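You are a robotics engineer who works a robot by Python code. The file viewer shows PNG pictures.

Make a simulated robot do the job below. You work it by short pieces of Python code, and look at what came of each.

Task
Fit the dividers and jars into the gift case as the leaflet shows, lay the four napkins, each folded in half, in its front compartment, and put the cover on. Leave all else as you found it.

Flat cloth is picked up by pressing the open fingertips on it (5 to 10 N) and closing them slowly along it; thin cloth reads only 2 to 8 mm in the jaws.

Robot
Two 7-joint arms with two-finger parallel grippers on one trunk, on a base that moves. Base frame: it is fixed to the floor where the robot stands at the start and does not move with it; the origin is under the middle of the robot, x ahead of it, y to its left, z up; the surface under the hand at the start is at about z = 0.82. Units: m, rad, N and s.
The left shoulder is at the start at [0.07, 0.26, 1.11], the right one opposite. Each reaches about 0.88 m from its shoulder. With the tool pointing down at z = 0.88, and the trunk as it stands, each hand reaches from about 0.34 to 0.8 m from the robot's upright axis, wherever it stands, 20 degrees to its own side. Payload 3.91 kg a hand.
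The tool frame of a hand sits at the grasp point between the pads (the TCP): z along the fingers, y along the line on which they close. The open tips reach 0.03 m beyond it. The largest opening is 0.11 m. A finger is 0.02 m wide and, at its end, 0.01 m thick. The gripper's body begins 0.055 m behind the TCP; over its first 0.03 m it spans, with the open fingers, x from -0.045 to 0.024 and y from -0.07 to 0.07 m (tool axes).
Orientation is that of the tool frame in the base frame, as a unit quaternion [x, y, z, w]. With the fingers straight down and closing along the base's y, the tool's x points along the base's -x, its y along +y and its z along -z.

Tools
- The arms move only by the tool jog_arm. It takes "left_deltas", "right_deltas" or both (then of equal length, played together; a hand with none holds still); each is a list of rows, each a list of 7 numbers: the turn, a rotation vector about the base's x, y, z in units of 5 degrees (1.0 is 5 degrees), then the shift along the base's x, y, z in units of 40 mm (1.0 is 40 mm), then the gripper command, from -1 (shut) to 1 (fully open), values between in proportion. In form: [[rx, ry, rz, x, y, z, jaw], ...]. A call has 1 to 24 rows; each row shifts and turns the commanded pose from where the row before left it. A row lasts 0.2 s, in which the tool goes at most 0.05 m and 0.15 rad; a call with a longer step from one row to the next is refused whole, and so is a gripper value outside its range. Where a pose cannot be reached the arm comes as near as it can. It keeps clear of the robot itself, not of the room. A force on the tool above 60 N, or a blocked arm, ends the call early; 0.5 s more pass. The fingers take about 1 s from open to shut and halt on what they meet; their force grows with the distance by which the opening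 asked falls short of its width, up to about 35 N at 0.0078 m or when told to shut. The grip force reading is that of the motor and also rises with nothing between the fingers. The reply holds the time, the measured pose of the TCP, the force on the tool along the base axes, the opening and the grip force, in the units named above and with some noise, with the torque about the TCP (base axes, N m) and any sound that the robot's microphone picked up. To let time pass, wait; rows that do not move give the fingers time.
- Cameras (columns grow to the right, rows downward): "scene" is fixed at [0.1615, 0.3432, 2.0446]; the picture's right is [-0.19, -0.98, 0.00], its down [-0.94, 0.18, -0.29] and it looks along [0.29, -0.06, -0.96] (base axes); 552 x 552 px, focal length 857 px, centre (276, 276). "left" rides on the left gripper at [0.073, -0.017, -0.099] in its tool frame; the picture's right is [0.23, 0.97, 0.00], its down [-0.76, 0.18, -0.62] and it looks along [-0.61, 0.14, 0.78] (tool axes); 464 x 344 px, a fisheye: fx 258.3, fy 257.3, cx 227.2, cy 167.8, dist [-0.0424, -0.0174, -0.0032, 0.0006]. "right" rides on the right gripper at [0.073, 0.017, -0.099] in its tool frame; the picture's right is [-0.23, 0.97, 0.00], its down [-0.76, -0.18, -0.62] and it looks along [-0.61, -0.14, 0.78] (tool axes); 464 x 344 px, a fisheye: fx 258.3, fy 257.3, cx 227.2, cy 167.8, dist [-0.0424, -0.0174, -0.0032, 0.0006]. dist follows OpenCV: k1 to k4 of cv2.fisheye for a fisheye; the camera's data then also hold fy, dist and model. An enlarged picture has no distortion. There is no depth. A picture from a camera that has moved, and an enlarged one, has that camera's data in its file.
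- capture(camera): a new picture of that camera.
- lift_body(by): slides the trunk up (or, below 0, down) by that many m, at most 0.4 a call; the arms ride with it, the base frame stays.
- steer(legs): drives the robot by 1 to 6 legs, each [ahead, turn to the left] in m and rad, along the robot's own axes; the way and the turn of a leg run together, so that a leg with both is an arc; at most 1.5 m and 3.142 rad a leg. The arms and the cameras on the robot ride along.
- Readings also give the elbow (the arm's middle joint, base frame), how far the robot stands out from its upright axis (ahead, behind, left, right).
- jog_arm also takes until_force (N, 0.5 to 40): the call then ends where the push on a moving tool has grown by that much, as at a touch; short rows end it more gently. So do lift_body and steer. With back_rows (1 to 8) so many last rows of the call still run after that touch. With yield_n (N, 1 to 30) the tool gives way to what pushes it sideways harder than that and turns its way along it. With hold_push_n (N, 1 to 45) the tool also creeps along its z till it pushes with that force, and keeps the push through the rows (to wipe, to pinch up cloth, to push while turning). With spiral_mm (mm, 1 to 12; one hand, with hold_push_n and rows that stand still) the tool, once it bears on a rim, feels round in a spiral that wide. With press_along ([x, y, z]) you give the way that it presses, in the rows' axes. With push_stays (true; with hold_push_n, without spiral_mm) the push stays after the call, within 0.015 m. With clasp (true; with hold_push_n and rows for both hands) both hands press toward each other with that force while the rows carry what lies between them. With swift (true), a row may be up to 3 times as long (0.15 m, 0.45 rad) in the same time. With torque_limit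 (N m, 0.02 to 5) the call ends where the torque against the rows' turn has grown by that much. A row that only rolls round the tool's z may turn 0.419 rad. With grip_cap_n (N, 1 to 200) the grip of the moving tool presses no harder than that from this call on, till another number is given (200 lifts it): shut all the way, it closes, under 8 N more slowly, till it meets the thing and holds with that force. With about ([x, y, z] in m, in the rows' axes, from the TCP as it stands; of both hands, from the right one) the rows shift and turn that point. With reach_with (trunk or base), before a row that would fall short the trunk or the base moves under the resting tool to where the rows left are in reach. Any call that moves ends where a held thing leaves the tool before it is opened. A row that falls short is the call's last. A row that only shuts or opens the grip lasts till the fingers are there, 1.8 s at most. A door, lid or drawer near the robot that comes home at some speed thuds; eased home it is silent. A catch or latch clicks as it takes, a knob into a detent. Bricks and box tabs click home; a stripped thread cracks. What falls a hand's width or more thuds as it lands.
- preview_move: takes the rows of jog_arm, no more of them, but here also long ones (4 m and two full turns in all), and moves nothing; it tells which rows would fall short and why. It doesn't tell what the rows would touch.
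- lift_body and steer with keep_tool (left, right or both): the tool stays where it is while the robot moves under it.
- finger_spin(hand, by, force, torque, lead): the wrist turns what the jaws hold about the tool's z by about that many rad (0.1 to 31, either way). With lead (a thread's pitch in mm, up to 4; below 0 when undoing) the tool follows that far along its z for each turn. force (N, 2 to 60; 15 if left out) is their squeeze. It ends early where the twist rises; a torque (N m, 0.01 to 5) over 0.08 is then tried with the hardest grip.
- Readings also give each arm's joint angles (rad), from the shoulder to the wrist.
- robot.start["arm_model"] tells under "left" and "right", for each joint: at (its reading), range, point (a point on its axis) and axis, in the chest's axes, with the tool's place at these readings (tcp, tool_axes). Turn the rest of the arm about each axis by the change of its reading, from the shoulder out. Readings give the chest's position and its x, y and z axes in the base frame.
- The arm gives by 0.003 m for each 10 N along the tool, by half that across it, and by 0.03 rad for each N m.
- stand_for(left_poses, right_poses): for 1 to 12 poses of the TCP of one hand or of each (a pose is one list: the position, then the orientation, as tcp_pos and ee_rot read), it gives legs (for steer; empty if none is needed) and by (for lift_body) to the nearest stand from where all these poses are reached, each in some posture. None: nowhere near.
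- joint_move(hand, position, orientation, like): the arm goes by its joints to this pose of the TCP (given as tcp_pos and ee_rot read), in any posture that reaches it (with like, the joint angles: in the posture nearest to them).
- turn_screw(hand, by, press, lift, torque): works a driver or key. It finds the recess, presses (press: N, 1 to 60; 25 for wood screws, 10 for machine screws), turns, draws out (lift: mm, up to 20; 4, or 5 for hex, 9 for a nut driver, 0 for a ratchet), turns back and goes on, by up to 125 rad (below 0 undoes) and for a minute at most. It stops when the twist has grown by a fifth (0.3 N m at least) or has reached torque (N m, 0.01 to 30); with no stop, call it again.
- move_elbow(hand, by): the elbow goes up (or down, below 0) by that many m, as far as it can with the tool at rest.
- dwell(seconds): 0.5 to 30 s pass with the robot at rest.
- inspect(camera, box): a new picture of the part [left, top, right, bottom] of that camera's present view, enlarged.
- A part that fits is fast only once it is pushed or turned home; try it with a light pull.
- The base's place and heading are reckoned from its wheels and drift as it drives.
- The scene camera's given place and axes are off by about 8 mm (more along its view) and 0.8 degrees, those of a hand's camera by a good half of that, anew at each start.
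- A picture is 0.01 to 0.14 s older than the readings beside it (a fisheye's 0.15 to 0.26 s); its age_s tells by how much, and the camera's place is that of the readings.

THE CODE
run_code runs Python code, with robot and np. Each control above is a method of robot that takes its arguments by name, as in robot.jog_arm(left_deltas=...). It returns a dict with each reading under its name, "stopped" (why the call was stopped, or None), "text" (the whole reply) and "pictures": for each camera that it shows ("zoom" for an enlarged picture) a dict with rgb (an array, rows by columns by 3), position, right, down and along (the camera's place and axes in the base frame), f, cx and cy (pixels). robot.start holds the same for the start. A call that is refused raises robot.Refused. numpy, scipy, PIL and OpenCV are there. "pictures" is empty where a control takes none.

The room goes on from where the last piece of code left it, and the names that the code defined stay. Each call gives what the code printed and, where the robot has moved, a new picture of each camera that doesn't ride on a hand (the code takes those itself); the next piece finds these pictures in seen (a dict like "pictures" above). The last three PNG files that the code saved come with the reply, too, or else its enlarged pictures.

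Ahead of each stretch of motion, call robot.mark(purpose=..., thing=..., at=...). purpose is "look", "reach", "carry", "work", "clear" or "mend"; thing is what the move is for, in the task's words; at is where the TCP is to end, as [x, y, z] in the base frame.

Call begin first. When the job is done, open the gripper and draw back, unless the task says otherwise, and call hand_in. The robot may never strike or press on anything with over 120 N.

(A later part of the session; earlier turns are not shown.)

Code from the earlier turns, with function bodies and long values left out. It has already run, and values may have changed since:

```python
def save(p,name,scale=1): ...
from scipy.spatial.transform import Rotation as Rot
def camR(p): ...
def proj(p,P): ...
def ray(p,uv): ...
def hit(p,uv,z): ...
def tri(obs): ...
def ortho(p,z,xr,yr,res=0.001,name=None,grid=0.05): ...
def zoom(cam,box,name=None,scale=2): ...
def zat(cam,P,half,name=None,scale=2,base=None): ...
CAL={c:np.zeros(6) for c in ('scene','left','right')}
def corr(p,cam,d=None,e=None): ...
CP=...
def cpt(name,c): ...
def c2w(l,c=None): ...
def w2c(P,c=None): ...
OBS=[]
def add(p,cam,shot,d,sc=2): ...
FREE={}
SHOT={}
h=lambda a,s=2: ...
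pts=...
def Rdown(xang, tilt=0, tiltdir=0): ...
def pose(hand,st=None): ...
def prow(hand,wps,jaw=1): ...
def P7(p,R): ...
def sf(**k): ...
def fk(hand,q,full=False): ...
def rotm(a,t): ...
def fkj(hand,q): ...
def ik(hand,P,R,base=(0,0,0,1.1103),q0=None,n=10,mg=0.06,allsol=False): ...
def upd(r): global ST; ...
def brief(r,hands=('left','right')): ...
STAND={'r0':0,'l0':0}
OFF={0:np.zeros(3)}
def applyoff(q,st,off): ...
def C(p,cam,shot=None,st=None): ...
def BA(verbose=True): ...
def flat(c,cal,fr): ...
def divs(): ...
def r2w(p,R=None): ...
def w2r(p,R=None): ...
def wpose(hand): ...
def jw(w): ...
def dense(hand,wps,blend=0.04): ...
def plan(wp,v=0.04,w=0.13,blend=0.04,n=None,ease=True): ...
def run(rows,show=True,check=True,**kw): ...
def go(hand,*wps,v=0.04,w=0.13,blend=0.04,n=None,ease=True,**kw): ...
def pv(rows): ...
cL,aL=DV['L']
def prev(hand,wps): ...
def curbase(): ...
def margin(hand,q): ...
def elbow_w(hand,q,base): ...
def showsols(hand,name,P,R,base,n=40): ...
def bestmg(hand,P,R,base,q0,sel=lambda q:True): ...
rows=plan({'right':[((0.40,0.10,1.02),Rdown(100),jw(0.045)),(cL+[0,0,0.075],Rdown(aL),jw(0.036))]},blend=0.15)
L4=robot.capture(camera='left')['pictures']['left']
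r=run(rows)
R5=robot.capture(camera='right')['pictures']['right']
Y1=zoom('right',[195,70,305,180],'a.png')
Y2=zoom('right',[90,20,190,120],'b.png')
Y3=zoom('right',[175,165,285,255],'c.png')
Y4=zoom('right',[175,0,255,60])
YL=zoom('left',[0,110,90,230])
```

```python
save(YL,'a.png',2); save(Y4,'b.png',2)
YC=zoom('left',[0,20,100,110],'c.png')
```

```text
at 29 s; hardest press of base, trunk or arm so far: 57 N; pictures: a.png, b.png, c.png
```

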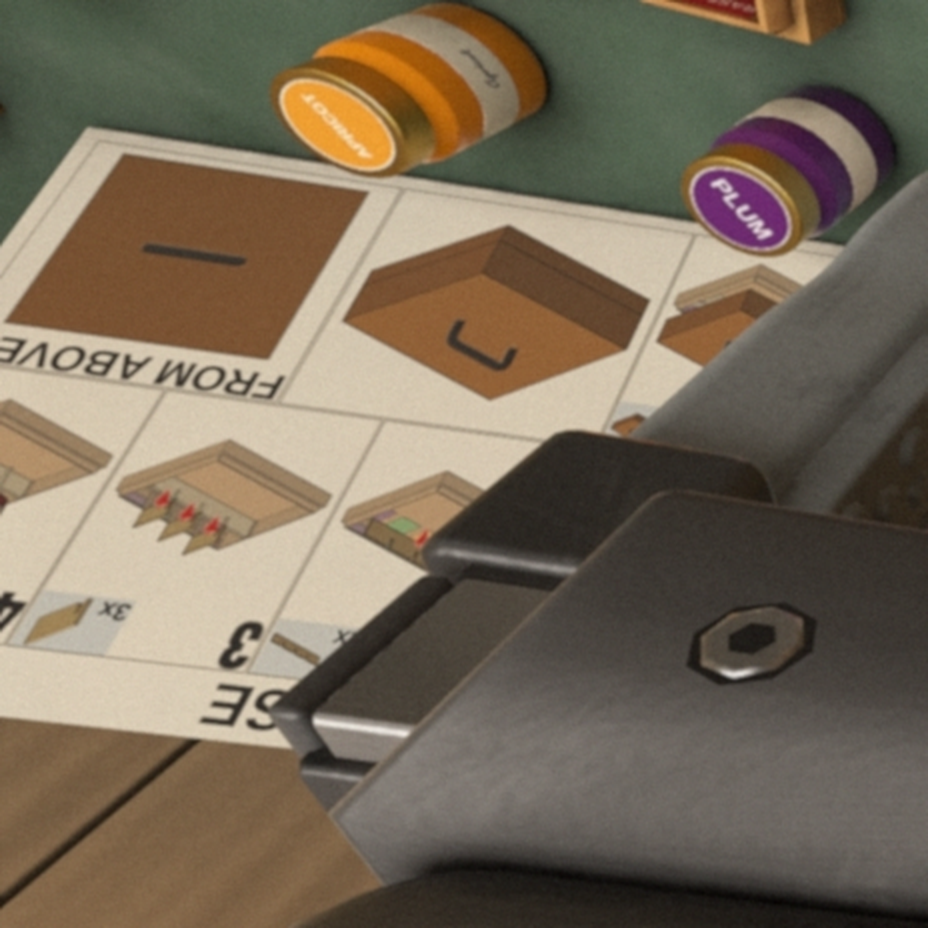

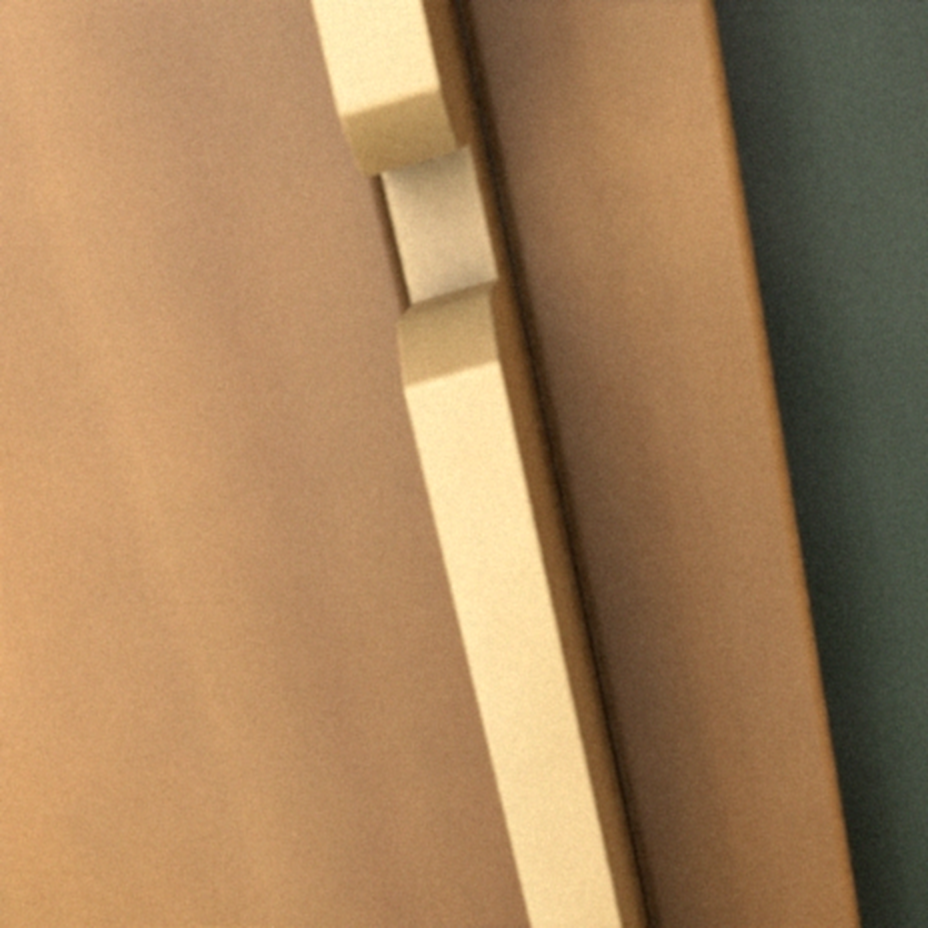

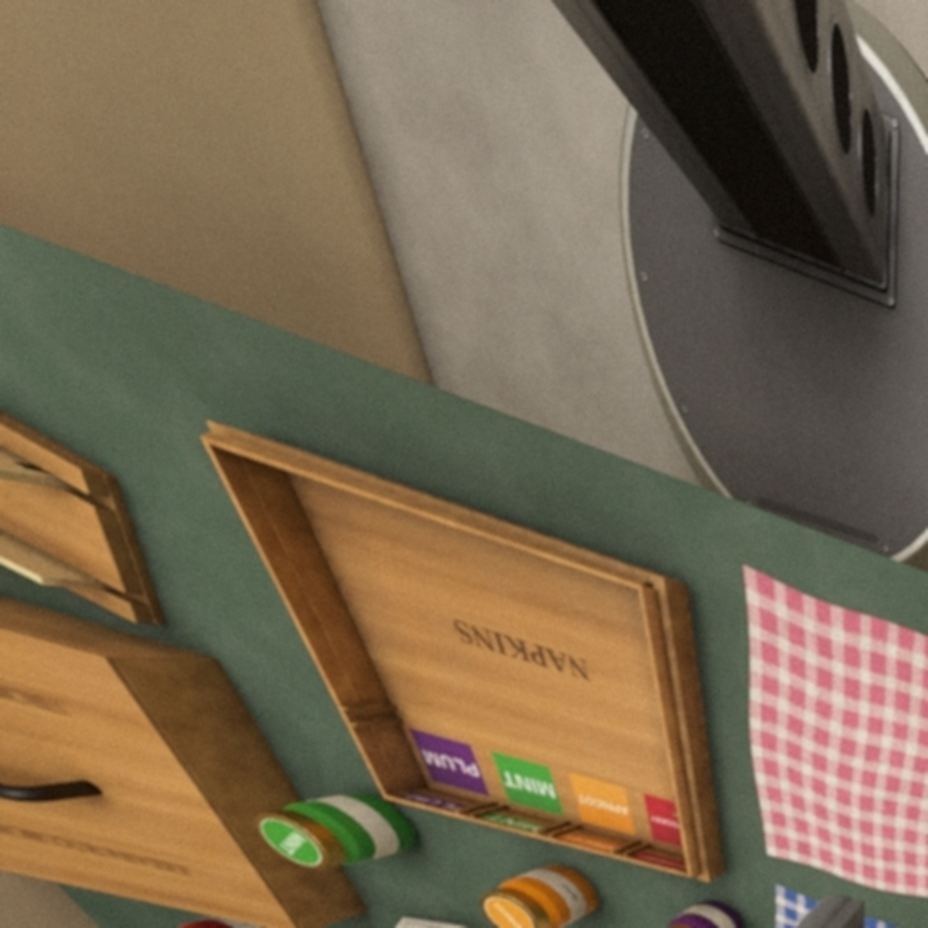

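```python
add(Y2,'right','r5',dict(db_fr=(347,414),db_br=(400,399),dc_fl=(466,650),dc_bl=(516,639)))
add(Y3,'right','r5',dict(dc_fr=(199,666),dc_br=(240,660),dL_fr=(697,568),dL_br=(743,563)))
add(YC,'left','l4',dict(P_fr=(411,729),P_fl=(473,747),P_bl=(487,797),M_fr=(492,752),M_fl=(553,770),M_bl=(563,817),A_fr=(568,773),A_fl=(630,790),A_bl=(633,836),O_bl=(709,882)))
BA(); DV=divs(); cL,aL=DV['L']
def tool(P,hand):
    p,R=wpose(hand); return R.inv().apply(np.array(P)-p)
zt=cL[2]
for p,uvs in ((Y4,[(343,116),(437,91),(406,388),(499,363)]),(Y1,[(277,272),(342,260),(311,399),(368,388)]),(Y3,[(596,142),(650,133),(620,230),(668,223)])):
    X=np.array([hit(C(p,'right','r5'),h(uv),zt) for uv in uvs]); print(X.mean(0).round(4),tool(X.mean(0),'right').round(4),np.linalg.norm(X[0]-X[2]).round(4))
print(wpose('right')[0],tool(cL,'right'))
```

```text
{'cx': (0.4384, 0.0029), 'cy': (0.2714, 0.0044), 'yaw': (-0.0559, 0.0048), 'zf': (0.8544, 0.0061), 'W': (0.1312, 0.0018), 'D': (0.1106, 0.0015), 'Ht': (0.041, 0.0006), 'Hs': (0.026, 0.0004), 't': (0.0111, 0.0002), 'lu': (0.0231, 0.0003), 'lv': (0.0251, 0.0003), 'lc': (0.08, 0.0011), 'pitch': (0.0671, 0.0009), 'su': (0.0468, 0.0006), 'rg': (0.0064, 0.0001), 'rd': (0.0034, 0.0001), 'z0': (-0.0048, 0.0007)}
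scene [-0.0207 -0.0068 -0.0064  0.0095 -0.0157  0.0474] sd [0.0024 0.0021 0.0046 0.0043 0.0036 0.0123]
left [ 0.0035  0.0078 -0.0201 -0.0245  0.001  -0.0041] sd [0.0025 0.0034 0.0039 0.0062 0.0028 0.0041]
right [ 0.0131  0.0092 -0.0194  0.0082  0.0143  0.0183] sd [0.0017 0.0032 0.0039 0.0029 0.0032 0.0053]
off {0: array([0., 0., 0.]), 1: array([0.0001, 0.0145, 0.0006]), 2: array([-0.0198, -0.0144, -0.0012])}
rms 10.38 [('s', 'B_fr', array([ 0.3, -2.4])), ('r0', 'R_br', array([-0.5,  2. ])), ('r0', 'A_bl', array([-2.1,  0.1])), ('r0', 'T_bl', array([2. , 1.8])), ('r0', 'dL_fr', array([-62.9, -34.3])), ('r0', 'dL_br', array([-61.7, -36.8])), ('r0', 'db_fr', array([8.8, 1.2])), ('r0', 'db_br', array([8.1, 1.3])), ('r0', 'dc_fl', array([5.1, 2.5])), ('r0', 'dc_bl', array([7.3, 0.4])), ('r0', 'dc_fr', array([-2.9, 11.9])), ('r0', 'dc_br', array([-2.6, 13.4])), ('r1', 'dc_bl', array([ 4. , -3.8])), ('r1', 'dc_fr', array([-7.3, 21.3])), ('r1', 'dc_br', array([-6.9, 22.8])), ('s', 'da_fl', array([ 1.8, -1. ])), ('r1', 'A_br', array([-0.6,  2. ])), ('r5', 'db_fr', array([-1.3, 12.6])), ('r5', 'db_br', array([-1.3,  5.9])), ('r5', 'dc_fl', array([-1.2, 60.5])), ('r5', 'dc_bl', array([-2.3, 51.7])), ('r5', 'dc_fr', array([-34.8, -77. ])), ('r5', 'dc_br', array([-14.6, -78.4])), ('r5', 'dL_fr', array([ -2.3, -15.5])), ('r5', 'dL_br', array([ -4.3, -18.8])), ('l4', 'P_bl', array([2.6, 0.7])), ('l4', 'A_fl', array([-2.7,  0. ]))]
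L [ 0.3702 -0.1603  0.9001] len 0.2789 ang 65.32 th 0.0053
a [ 0.3554 -0.0438  0.8983] len 0.0735 ang 69.03 th 0.0053
b [ 0.3215 -0.1336  0.8969] len 0.074 ang 70.49 th 0.0056
c [ 0.2888 -0.2264  0.898 ] len 0.0823 ang 73.44 th 0.0046
[ 0.3537 -0.1779  0.9001] [ 0.0129 -0.0002  0.0527] 0.0079
[ 0.3384 -0.2177  0.9001] [-0.0297  0.0011  0.0525] 0.0076
[ 0.3235 -0.2566  0.9001] [-0.0714  0.0023  0.0523] 0.0076
[ 0.34859684 -0.19008575  0.9528    ] [0.03554844 0.00829721 0.05287794]
at 29 s; hardest press of base, trunk or arm so far: 57 N; pictures: none, as the robot has not moved
```

```python
OBS[:]=[o for o in OBS if o[0] is not Y2]
add(Y2,'right','r5',dict(da_fr=(347,414),da_br=(400,399),db_fl=(466,650),db_bl=(516,639)))
for c in CAL: CAL[c]=np.zeros(6)
SHOT.clear()
for k in OFF: OFF[k]=np.zeros(3)
CP.update(cx=.4381,cy=.2815,yaw=-.072,zf=.833,W=.1398,D=.118,pitch=.0714,lc=.0853)
for k,(p,uv) in pts.items(): FREE['d'+k]=hit(p,h(uv),0.876)
BA(False);BA(); DV=divs(); cL,aL=DV['L']; zt=cL[2]
for p,uvs in ((Y4,[(343,116),(437,91),(406,388),(499,363)]),(Y1,[(277,272),(342,260),(311,399),(368,388)]),(Y3,[(596,142),(650,133),(620,230),(668,223)])):
    X=np.array([hit(C(p,'right','r5'),h(uv),zt) for uv in uvs]); print(X.mean(0).round(4),tool(X.mean(0),'right').round(4),np.linalg.norm(X[0]-X[2]).round(4))
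print(wpose('right')[0],tool(cL,'right'))
```

```text
{'cx': (0.4399, 0.0017), 'cy': (0.2835, 0.0016), 'yaw': (-0.0689, 0.0025), 'zf': (0.8295, 0.0029), 'W': (0.1409, 0.0003), 'D': (0.119, 0.0003), 'Ht': (0.0432, 0.0002), 'Hs': (0.0271, 0.0003), 't': (0.0119, 0.0001), 'lu': (0.0249, 0.0001), 'lv': (0.0269, 0.0001), 'lc': (0.086, 0.0002), 'pitch': (0.072, 0.0002), 'su': (0.0502, 0.0002), 'rg': (0.0069, 0.0001), 'rd': (0.0038, 0.0001), 'z0': (-0.0059, 0.0008)}
scene [-0.0141 -0.0072  0.0064 -0.0018 -0.0061 -0.0146] sd [0.002  0.0016 0.0024 0.0024 0.0029 0.0034]
left [ 0.008  -0.004  -0.0116  0.0011  0.002  -0.0019] sd [0.0022 0.002  0.0022 0.002  0.0022 0.0027]
right [ 0.0051  0.0042 -0.0021  0.0012 -0.0027  0.004 ] sd [0.0012 0.0017 0.002  0.0011 0.0018 0.0024]
off {0: array([0., 0., 0.]), 1: array([ 0.0002, -0.0007,  0.0006]), 2: array([-0.0032,  0.0045,  0.0059])}
rms 0.55 [('r0', 'A_bl', array([-2.4, -0.6])), ('l4', 'P_bl', array([2.1, 0.3])), ('l4', 'A_fl', array([-2.5, -0.5]))]
L [ 0.3732 -0.1743  0.8731] len 0.28 ang 68.04 th 0.0057
a [ 0.3464 -0.054   0.873 ] len 0.0792 ang 67.95 th 0.0057
b [ 0.3077 -0.1498  0.873 ] len 0.0793 ang 67.9 th 0.0059
c [ 0.269  -0.2454  0.873 ] len 0.0794 ang 67.93 th 0.0057
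[ 0.4003 -0.1077  0.8731] [0.068  0.0056 0.0801] 0.0133
[ 0.3733 -0.1746  0.8731] [-0.0042  0.006   0.0797] 0.0131
[ 0.3462 -0.2415  0.8731] [-0.0763  0.0062  0.0794] 0.0133
[ 0.36896551 -0.16875477  0.9528    ] [-0.00392105  0.00575662  0.07972322]
at 29 s; hardest press of base, trunk or arm so far: 57 N; pictures: none, as the robot has not moved
```

```python
g=np.array([0.3733,-0.1745,0.880])
r=go('right',(g+[0,0,0.035],Rdown(68.03),jw(0.03)),(g,Rdown(68.03),jw(0.026)),v=0.025)
print(wpose('right')[0])
def grip(hand,j,n=1,**kw):
    return run({hand:[[0,0,0,0,0,0,j]]*n},check=False,**kw)
if not r['stopped']:
    r=grip('right',-1)
    G=wpose('right'); print(G[0])
    Y5=robot.capture(camera='right')['pictures']['right']; save(Y5,'a.png',2)
```

```text
t=30.6 stop=None 
 right p=[0.3728, -0.1807, 0.8796] xang=67.98 z=[-0.002 -0.004 -1.   ] F=[0.1, -0.1, 0.2] T=[0.01, 0.0, 0.0] w=0.0251 g=0.0 q=[ 1.34  1.24 -2.1   1.75 -0.85 -0.2  -2.34] 
 base [0.0317, 0.3546, -0.031] chest [0.0319, 0.353, 1.3512] {"right joints allow a turn about the tool's z of": [5.411, -0.698], 'hardest press of base, trunk or arm so far': '57 N', 'stops so far': 2}
["right joints allow a turn about the tool's z of: [5.411, -0.698]", 'hardest press of base, trunk or arm so far: 57 N']
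[ 0.37279737 -0.17413221  0.8796    ]
t=31.4 stop=None 
 right p=[0.3735, -0.1809, 0.8796] xang=67.82 z=[-0.001 -0.006 -1.   ] F=[0.5, 0.0, 0.4] T=[-0.03, -0.03, -0.05] w=0.0053 g=34.7 q=[ 1.34  1.24 -2.1   1.75 -0.85 -0.2  -2.34] 
 base [0.0317, 0.3546, -0.031] chest [0.0319, 0.353, 1.3512] {'left_mean force': [-0.18, 0.53, -0.01], 'right_mean force': [0.18, 0.14, 0.03], "right joints allow a turn about the tool's z of": [5.411, -0.698], 'hardest press of base, trunk or arm so far': '57 N', 'stops so far': 2}
['left_mean force: [-0.18, 0.53, -0.01]', 'right_mean force: [0.18, 0.14, 0.03]', "right joints allow a turn about the tool's z of: [5.411, -0.698]", 'hardest press of base, trunk or arm so far: 57 N']
[ 0.37349854 -0.17432806  0.8796    ]
at 31 s; hardest press of base, trunk or arm so far: 57 N; pictures: scene, a.png
```

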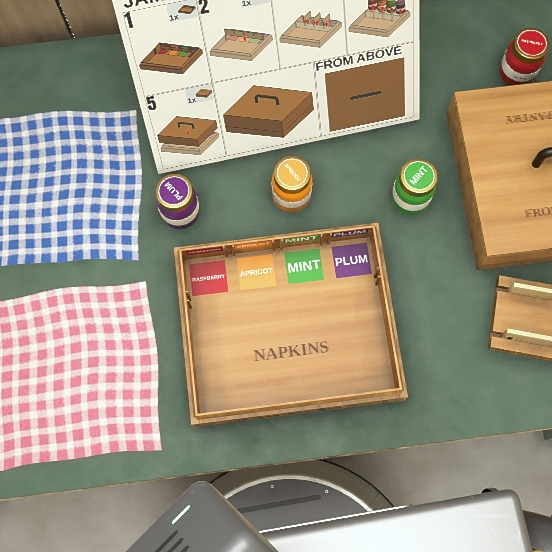

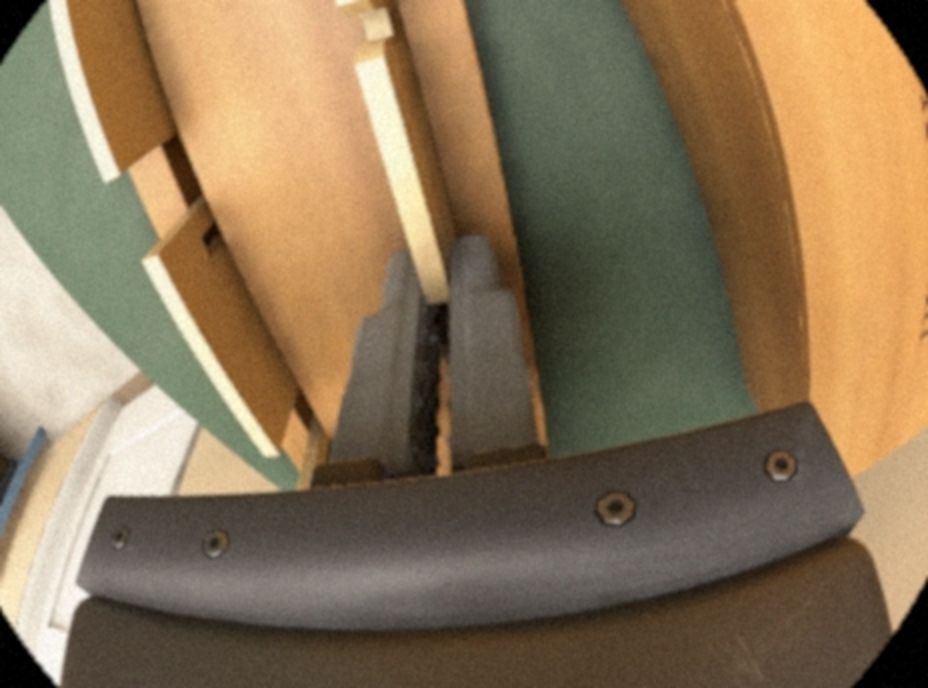

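```python
STAND['r6']=2
Y6=zoom('right',[35,60,125,150]); Y7=zoom('right',[100,180,180,260]); Y8=zoom('right',[155,0,225,55]); Y9=zoom('right',[180,105,250,175])
yawc=np.degrees(CP['yaw'])
tgt=c2w((CP['su'],0,0.043+0.010+0.043+0.0068))
robot.mark(purpose='carry',thing='long divider',at=[float(x) for x in c2w((CP['su'],0,0.05))])
Rg=G[1]; Rp=Rot.from_euler('z',90+yawc-68.03,degrees=True)*Rg
rows=plan({'right':[(G[0]+[0,0,0.03],Rg),(G[0]+[0.003,0.01,0.085],Rg),(tgt+[-0.01,-0.05,0.035],Rp),(tgt,Rp)]},blend=0.035)
r=run(rows); print(wpose('right')[0],tgt,r['right_elbow'])
save(Y6,'a.png',2); save(Y7,'b.png',2)
Y10=robot.capture(camera='right')['pictures']['right']; save(Y10,'c.png',2); STAND['r7']=2
```

```text
t=35.1 stop=None 
 right p=[0.4922, 0.2734, 0.9326] xang=85.87 z=[-0.002 -0.004 -1.   ] F=[0.0, -0.3, -0.2] T=[0.04, 0.0, 0.01] w=0.0051 g=34.7 q=[ 1.44  0.13 -1.93  1.64 -1.21 -0.16 -1.6 ] 
 base [0.0317, 0.3546, -0.031] chest [0.0319, 0.3531, 1.3479] {"right joints allow a turn about the tool's z of": [4.712, -1.571], 'hardest press of base, trunk or arm so far': '57 N', 'stops so far': 2}
["right joints allow a turn about the tool's z of: [4.712, -1.571]", 'hardest press of base, trunk or arm so far: 57 N']
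[0.48951071 0.28066573 0.9326    ] [0.48997673 0.28004232 0.93232701] [0.466, 0.059, 1.286]
at 35 s; hardest press of base, trunk or arm so far: 57 N; pictures: scene, a.png, b.png, c.png
```

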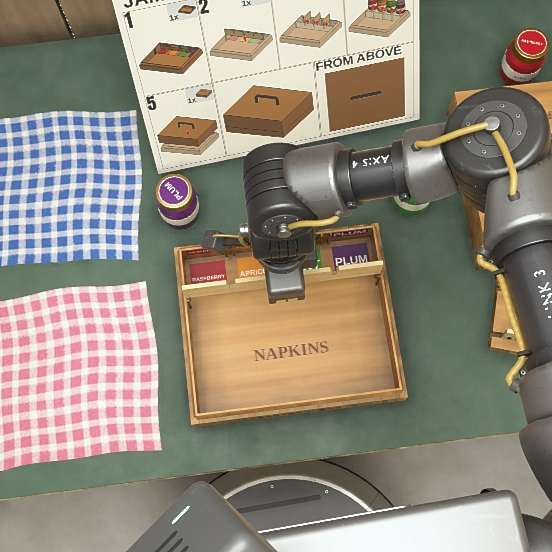

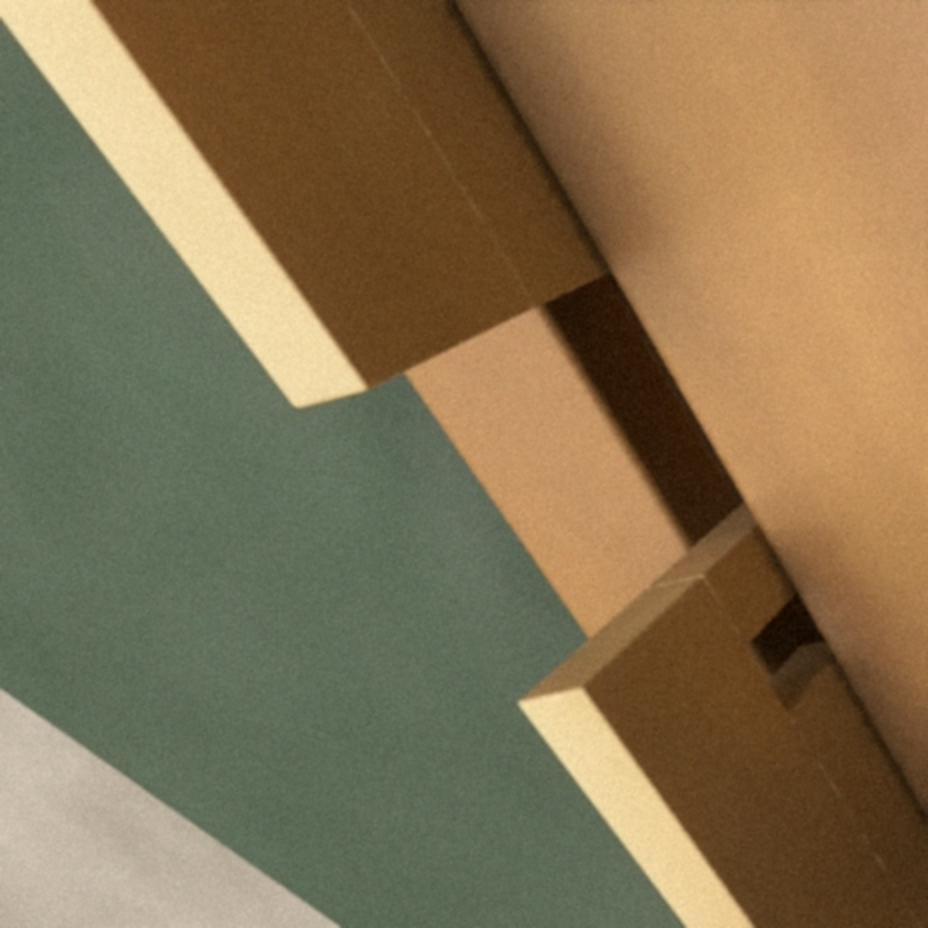

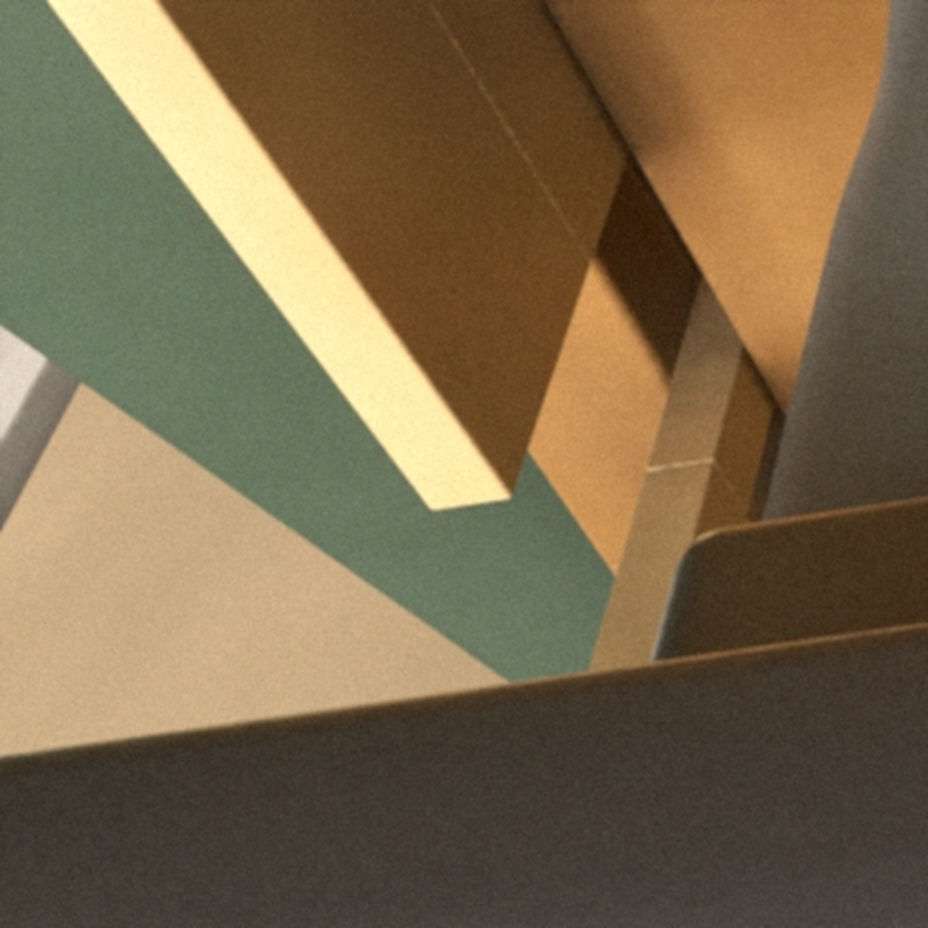

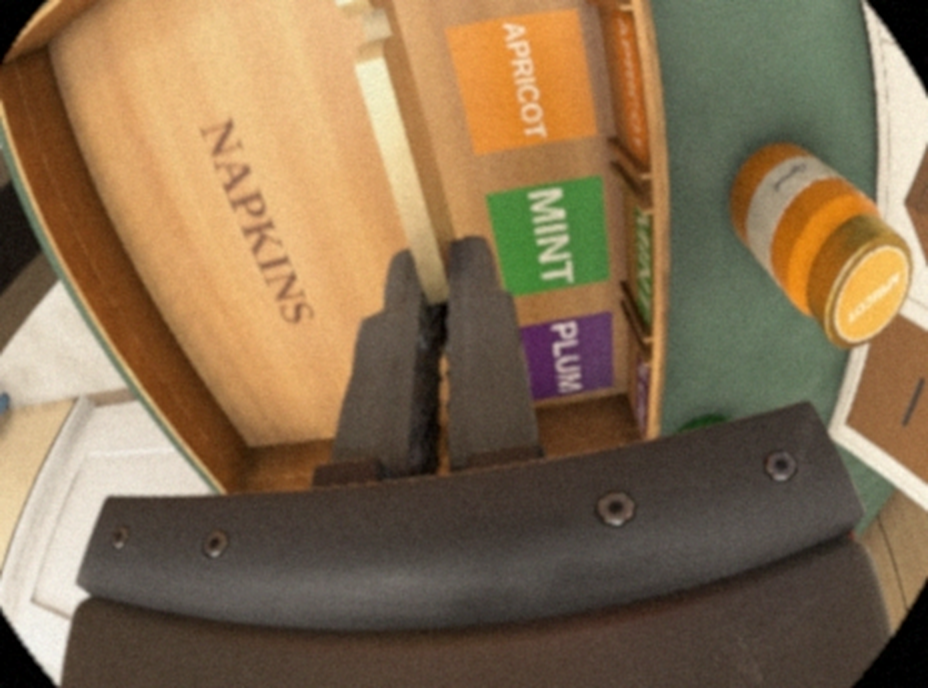

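```python
SA2=zoom('scene',[168,250,260,342],'a.png')
SB2=zoom('scene',[320,225,412,317],'b.png')
Y11=zoom('right',[215,0,335,160],'c.png'); Y12=zoom('right',[250,140,340,230]); Y13=zoom('right',[155,0,225,55]); Y14=zoom('right',[180,105,250,175])
```

```text
at 35 s; hardest press of base, trunk or arm so far: 57 N; pictures: a.png, b.png, c.png
```

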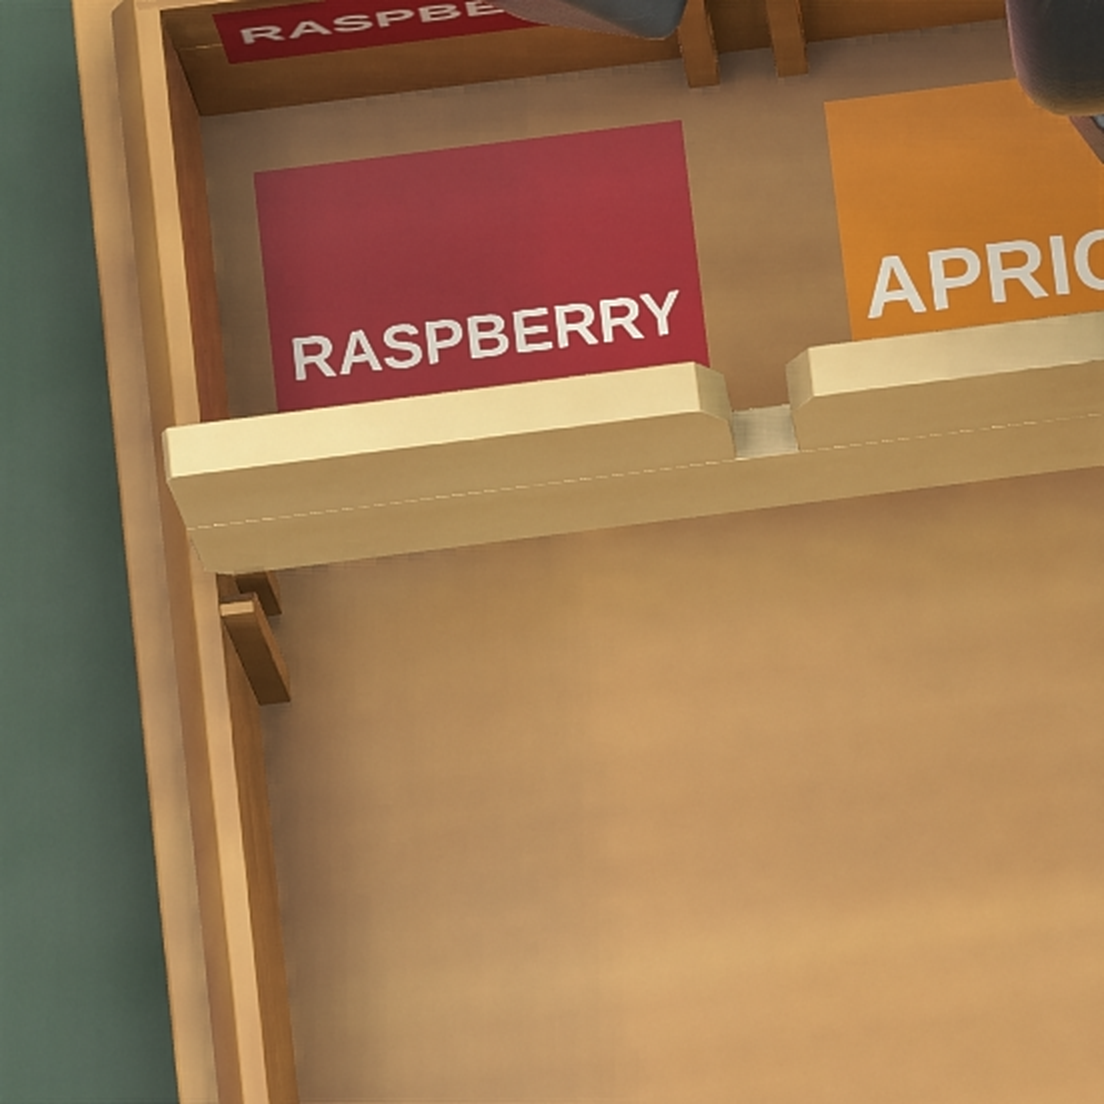

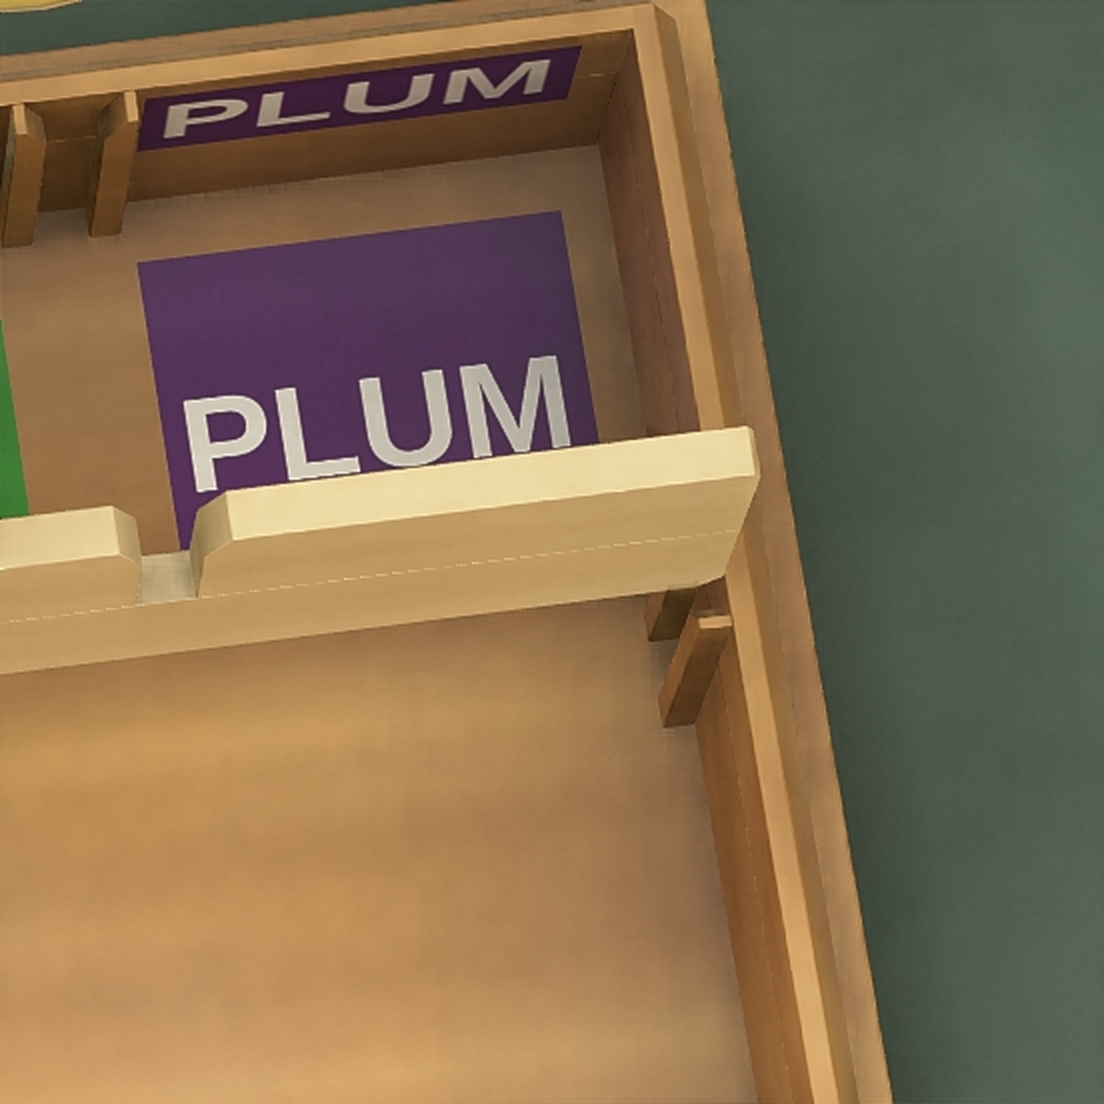

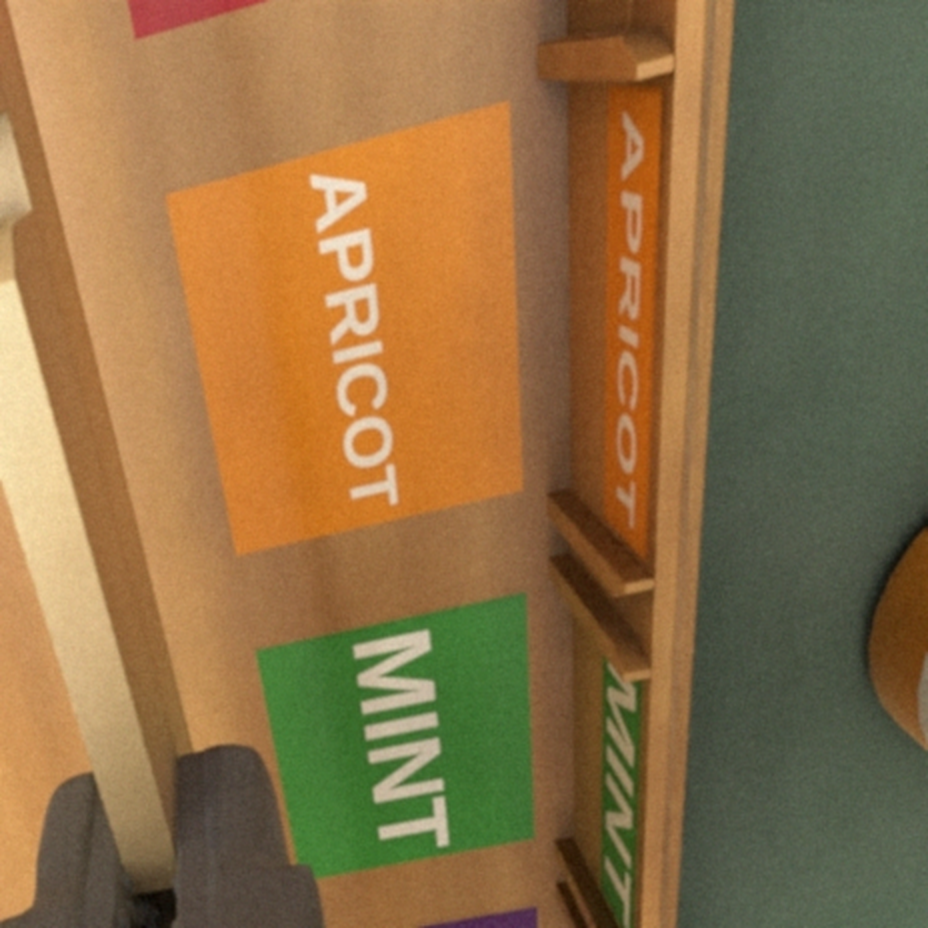

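```python
add(Y6,'right','r6',dict(da_fr=(297,409),da_br=(367,389),db_fl=(519,702),db_bl=(585,686)))
add(Y7,'right','r6',dict(db_fr=(431,511),db_br=(510,498)))
add(Y11,'right','r7',dict(R_fr=(134,40),A_fl=(166,193),A_bl=(509,100),A_br=(523,489),A_fr=(236,556),M_fl=(256,650),M_bl=(527,593),M_br=(533,837),P_bl=(537,908)))
BA(); DV=divs()
zt=wpose('right')[0][2]-(0.8796-DV['L'][0][2])
El=np.mean([w2c(hit(C(SA2,'scene'),h(uv),zt)) for uv in [(162,430),(168,477)]],0)
Er=np.mean([w2c(hit(C(SB2,'scene'),h(uv),zt)) for uv in [(752,427),(759,473)]],0)
print(El.round(4),Er.round(4),'tcp in case',w2c(wpose('right')[0]).round(4),CP['su'])
print('bottom front edge',w2c(hit(C(SA2,'scene'),h((700,517)),zt-0.043)).round(4))
```

```text
{'cx': (0.4406, 0.0013), 'cy': (0.2829, 0.0012), 'yaw': (-0.0703, 0.0021), 'zf': (0.8295, 0.0028), 'W': (0.1409, 0.0002), 'D': (0.1189, 0.0002), 'Ht': (0.0431, 0.0002), 'Hs': (0.0271, 0.0002), 't': (0.0119, 0.0001), 'lu': (0.0249, 0.0001), 'lv': (0.0269, 0.0001), 'lc': (0.0859, 0.0002), 'pitch': (0.0719, 0.0001), 'su': (0.0501, 0.0001), 'rg': (0.0069, 0.0001), 'rd': (0.0038, 0.0001), 'z0': (-0.0058, 0.0008)}
scene [-0.0136 -0.0069  0.0078 -0.0015 -0.0063 -0.014 ] sd [0.002  0.0016 0.002  0.0022 0.0028 0.0031]
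left [ 0.0079 -0.0049 -0.0105  0.0003  0.0025 -0.0013] sd [0.0022 0.0018 0.0019 0.0015 0.0021 0.0025]
right [ 0.005   0.0033 -0.0009  0.0011 -0.0024  0.0044] sd [0.0011 0.0014 0.0016 0.0009 0.0018 0.0023]
off {0: array([0., 0., 0.]), 1: array([ 0.0002, -0.0005,  0.0006]), 2: array([-0.0025,  0.0046,  0.006 ])}
rms 0.54 [('r0', 'A_bl', array([-2.4, -0.5])), ('l4', 'P_bl', array([2.1, 0.3])), ('l4', 'A_fl', array([-2.5, -0.5]))]
L [ 0.3732 -0.1746  0.8731] len 0.2799 ang 67.95 th 0.0057
a [ 0.3466 -0.0544  0.873 ] len 0.0792 ang 67.88 th 0.0057
b [ 0.3078 -0.1499  0.873 ] len 0.0792 ang 67.77 th 0.0059
c [ 0.269  -0.2455  0.873 ] len 0.0794 ang 67.85 th 0.0057
[0.0479 0.1409 0.0966] [ 0.0485 -0.1387  0.0966] tcp in case [0.0496 0.0013 0.1031] 0.050129282938021054
bottom front edge [0.0445 0.0825 0.0536]
at 35 s; hardest press of base, trunk or arm so far: 57 N; pictures: none, as the robot has not moved
```

```python
def cvec(d): return c2w(d)-c2w((0,0,0))
p,R=wpose('right'); R2=Rot.from_euler('z',-0.12,degrees=True)*R; p1=p+cvec((0.0016,-0.0011,-0.006))
r=go('right',(p1,R2),(p1+[0,0,-0.0505],R2),v=0.008,blend=0.002,until_force=8)
print(w2c(wpose('right')[0]))
```

```text
t=38.4 stop=stopped in row 9 (right hand): the force on the tool changed by as much as was asked; the commanded pose now lies on the row's line, as far along as the tool got 
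 right p=[0.4945, 0.2725, 0.8796] xang=85.79 z=[-0.003 -0.006 -1.   ] F=[0.1, 0.2, 0.5] T=[-0.05, -0.01, 0.0] w=0.0051 g=34.8 q=[ 1.34  0.1  -1.98  1.51 -1.13 -0.2  -1.7 ] 
 base [0.0317, 0.3546, -0.031] chest [0.0318, 0.3533, 1.3478] {"right joints allow a turn about the tool's z of": [4.712, -1.571], 'hardest press of base, trunk or arm so far': '57 N', 'stops so far': 2, 'stopped in row 9 (right hand)': "the force on the tool changed by as much as was asked; the commanded pose now lies on the row's line, as far along as the tool got"}
["right joints allow a turn about the tool's z of: [4.712, -1.571]", 'hardest press of base, trunk or arm so far: 57 N', "stopped in row 9 (right hand): the force on the tool changed by as much as was asked; the commanded pose now lies on the row's line, as far along as the tool got"]
[0.05191323 0.00062144 0.05006061]
at 38 s; hardest press of base, trunk or arm so far: 57 N; pictures: scene
```

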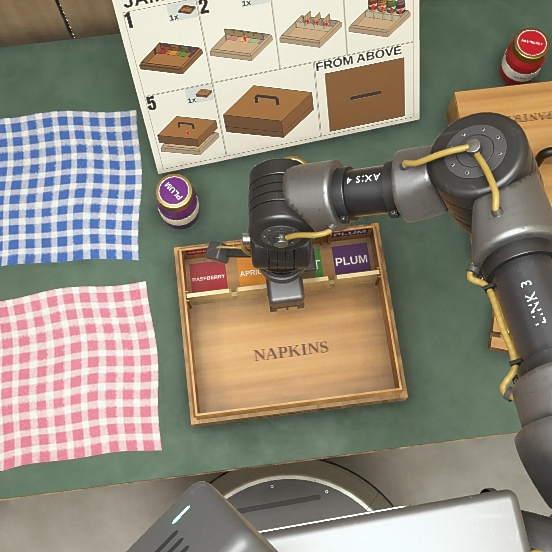

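```python
SA3=zoom('scene',[168,250,260,342],'a.png',1.5)
SB3=zoom('scene',[320,225,412,317],'b.png',1.5)
rows=plan({'right':[(wpose('right')[0]+[0,0,0.055],None,jw(0.03)),((0.42,0.1,0.97),Rdown(-10),jw(0.03)),(DV['a'][0]+[0,0,0.07],Rdown(DV['a'][1]-180),jw(0.03))]},w=0.14); pv(rows)
```

```text
every row is in reach 28
at 38 s; hardest press of base, trunk or arm so far: 57 N; pictures: scene, a.png, b.png
```

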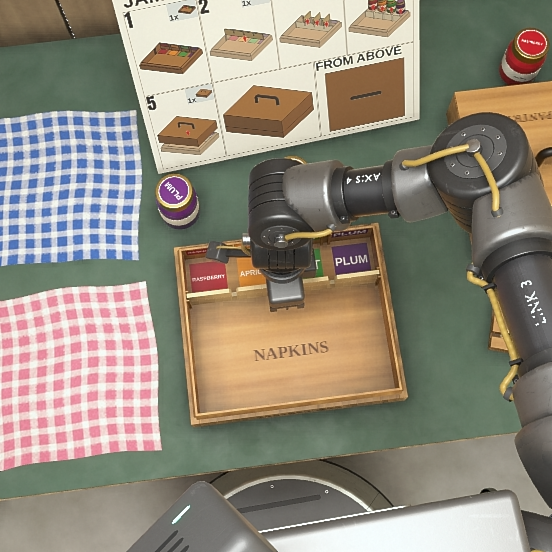

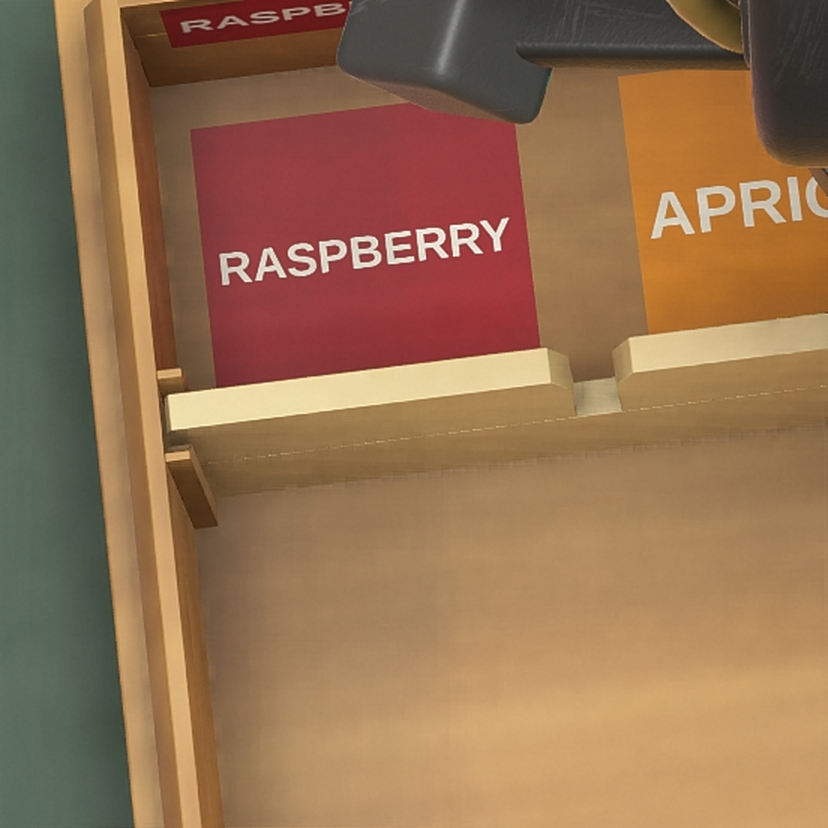

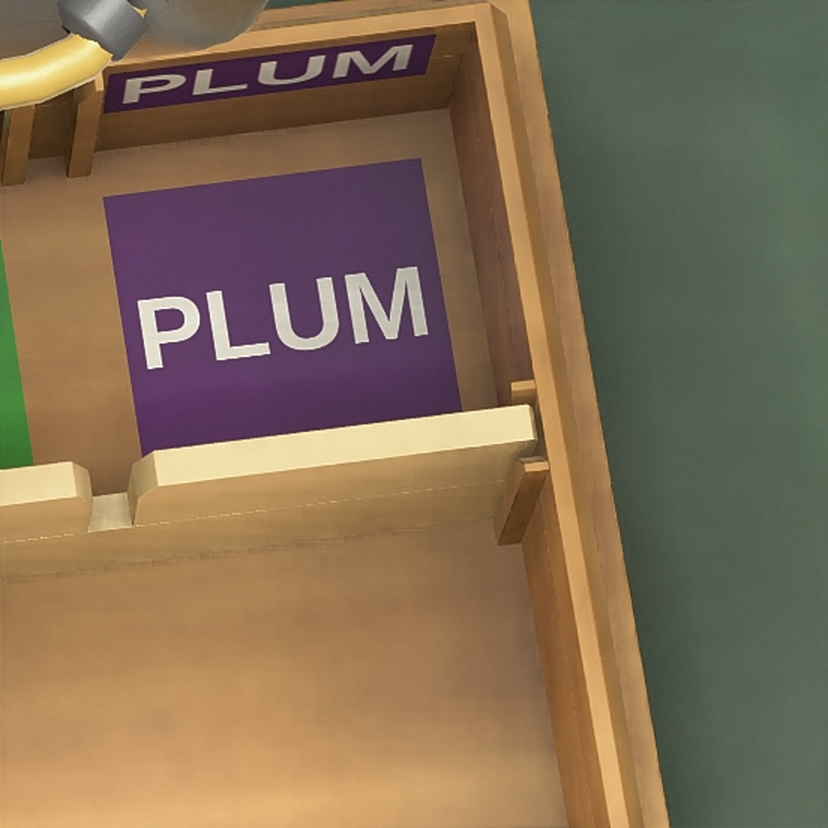

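```python
p,R=wpose('right')
robot.mark(purpose='clear',thing='long divider',at=[float(x) for x in p+[0,0,0.05]])
r=grip('right',jw(0.026),show=False)
ca,aa=DV['a']
robot.mark(purpose='reach',thing='first short divider',at=[float(x) for x in ca+[0,0,0.007]])
rows=plan({'right':[(p+[0,0,0.03],R,jw(0.028)),(p+[-0.005,-0.02,0.075],Rot.from_euler('z',-10,degrees=True)*R,jw(0.028)),((0.42,0.10,0.97),Rdown(-15),jw(0.028)),(ca+[0,0,0.065],Rdown(aa-180),jw(0.028))]},w=0.14)
r=run(rows); print(r['right_elbow'])
X1=robot.capture(camera='right')['pictures']['right']; save(X1,'a.png',2); STAND['r8']=2
```

```text
['left_mean force: [-0.08, -0.03, -0.33]', 'right_mean force: [0.04, 0.02, 0.52]', "right joints allow a turn about the tool's z of: [4.712, -1.571]", 'hardest press of base, trunk or arm so far: 57 N']
t=45.7 stop=None 
 right p=[0.3463, -0.0609, 0.9378] xang=-112.84 z=[ 0.003  0.002 -1.   ] F=[0.1, -0.2, 0.1] T=[0.02, 0.01, 0.0] w=0.0292 g=0.1 q=[ 1.38  1.17 -1.97  2.2  -1.13 -0.39  1.32] 
 base [0.0317, 0.3546, -0.031] chest [0.0319, 0.353, 1.3473] {"right joints allow a turn about the tool's z of": [1.571, -4.189], 'hardest press of base, trunk or arm so far': '57 N', 'stops so far': 2}
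["right joints allow a turn about the tool's z of: [1.571, -4.189]", 'hardest press of base, trunk or arm so far: 57 N']
[0.249, -0.252, 1.303]
at 46 s; hardest press of base, trunk or arm so far: 57 N; pictures: scene, a.png
```

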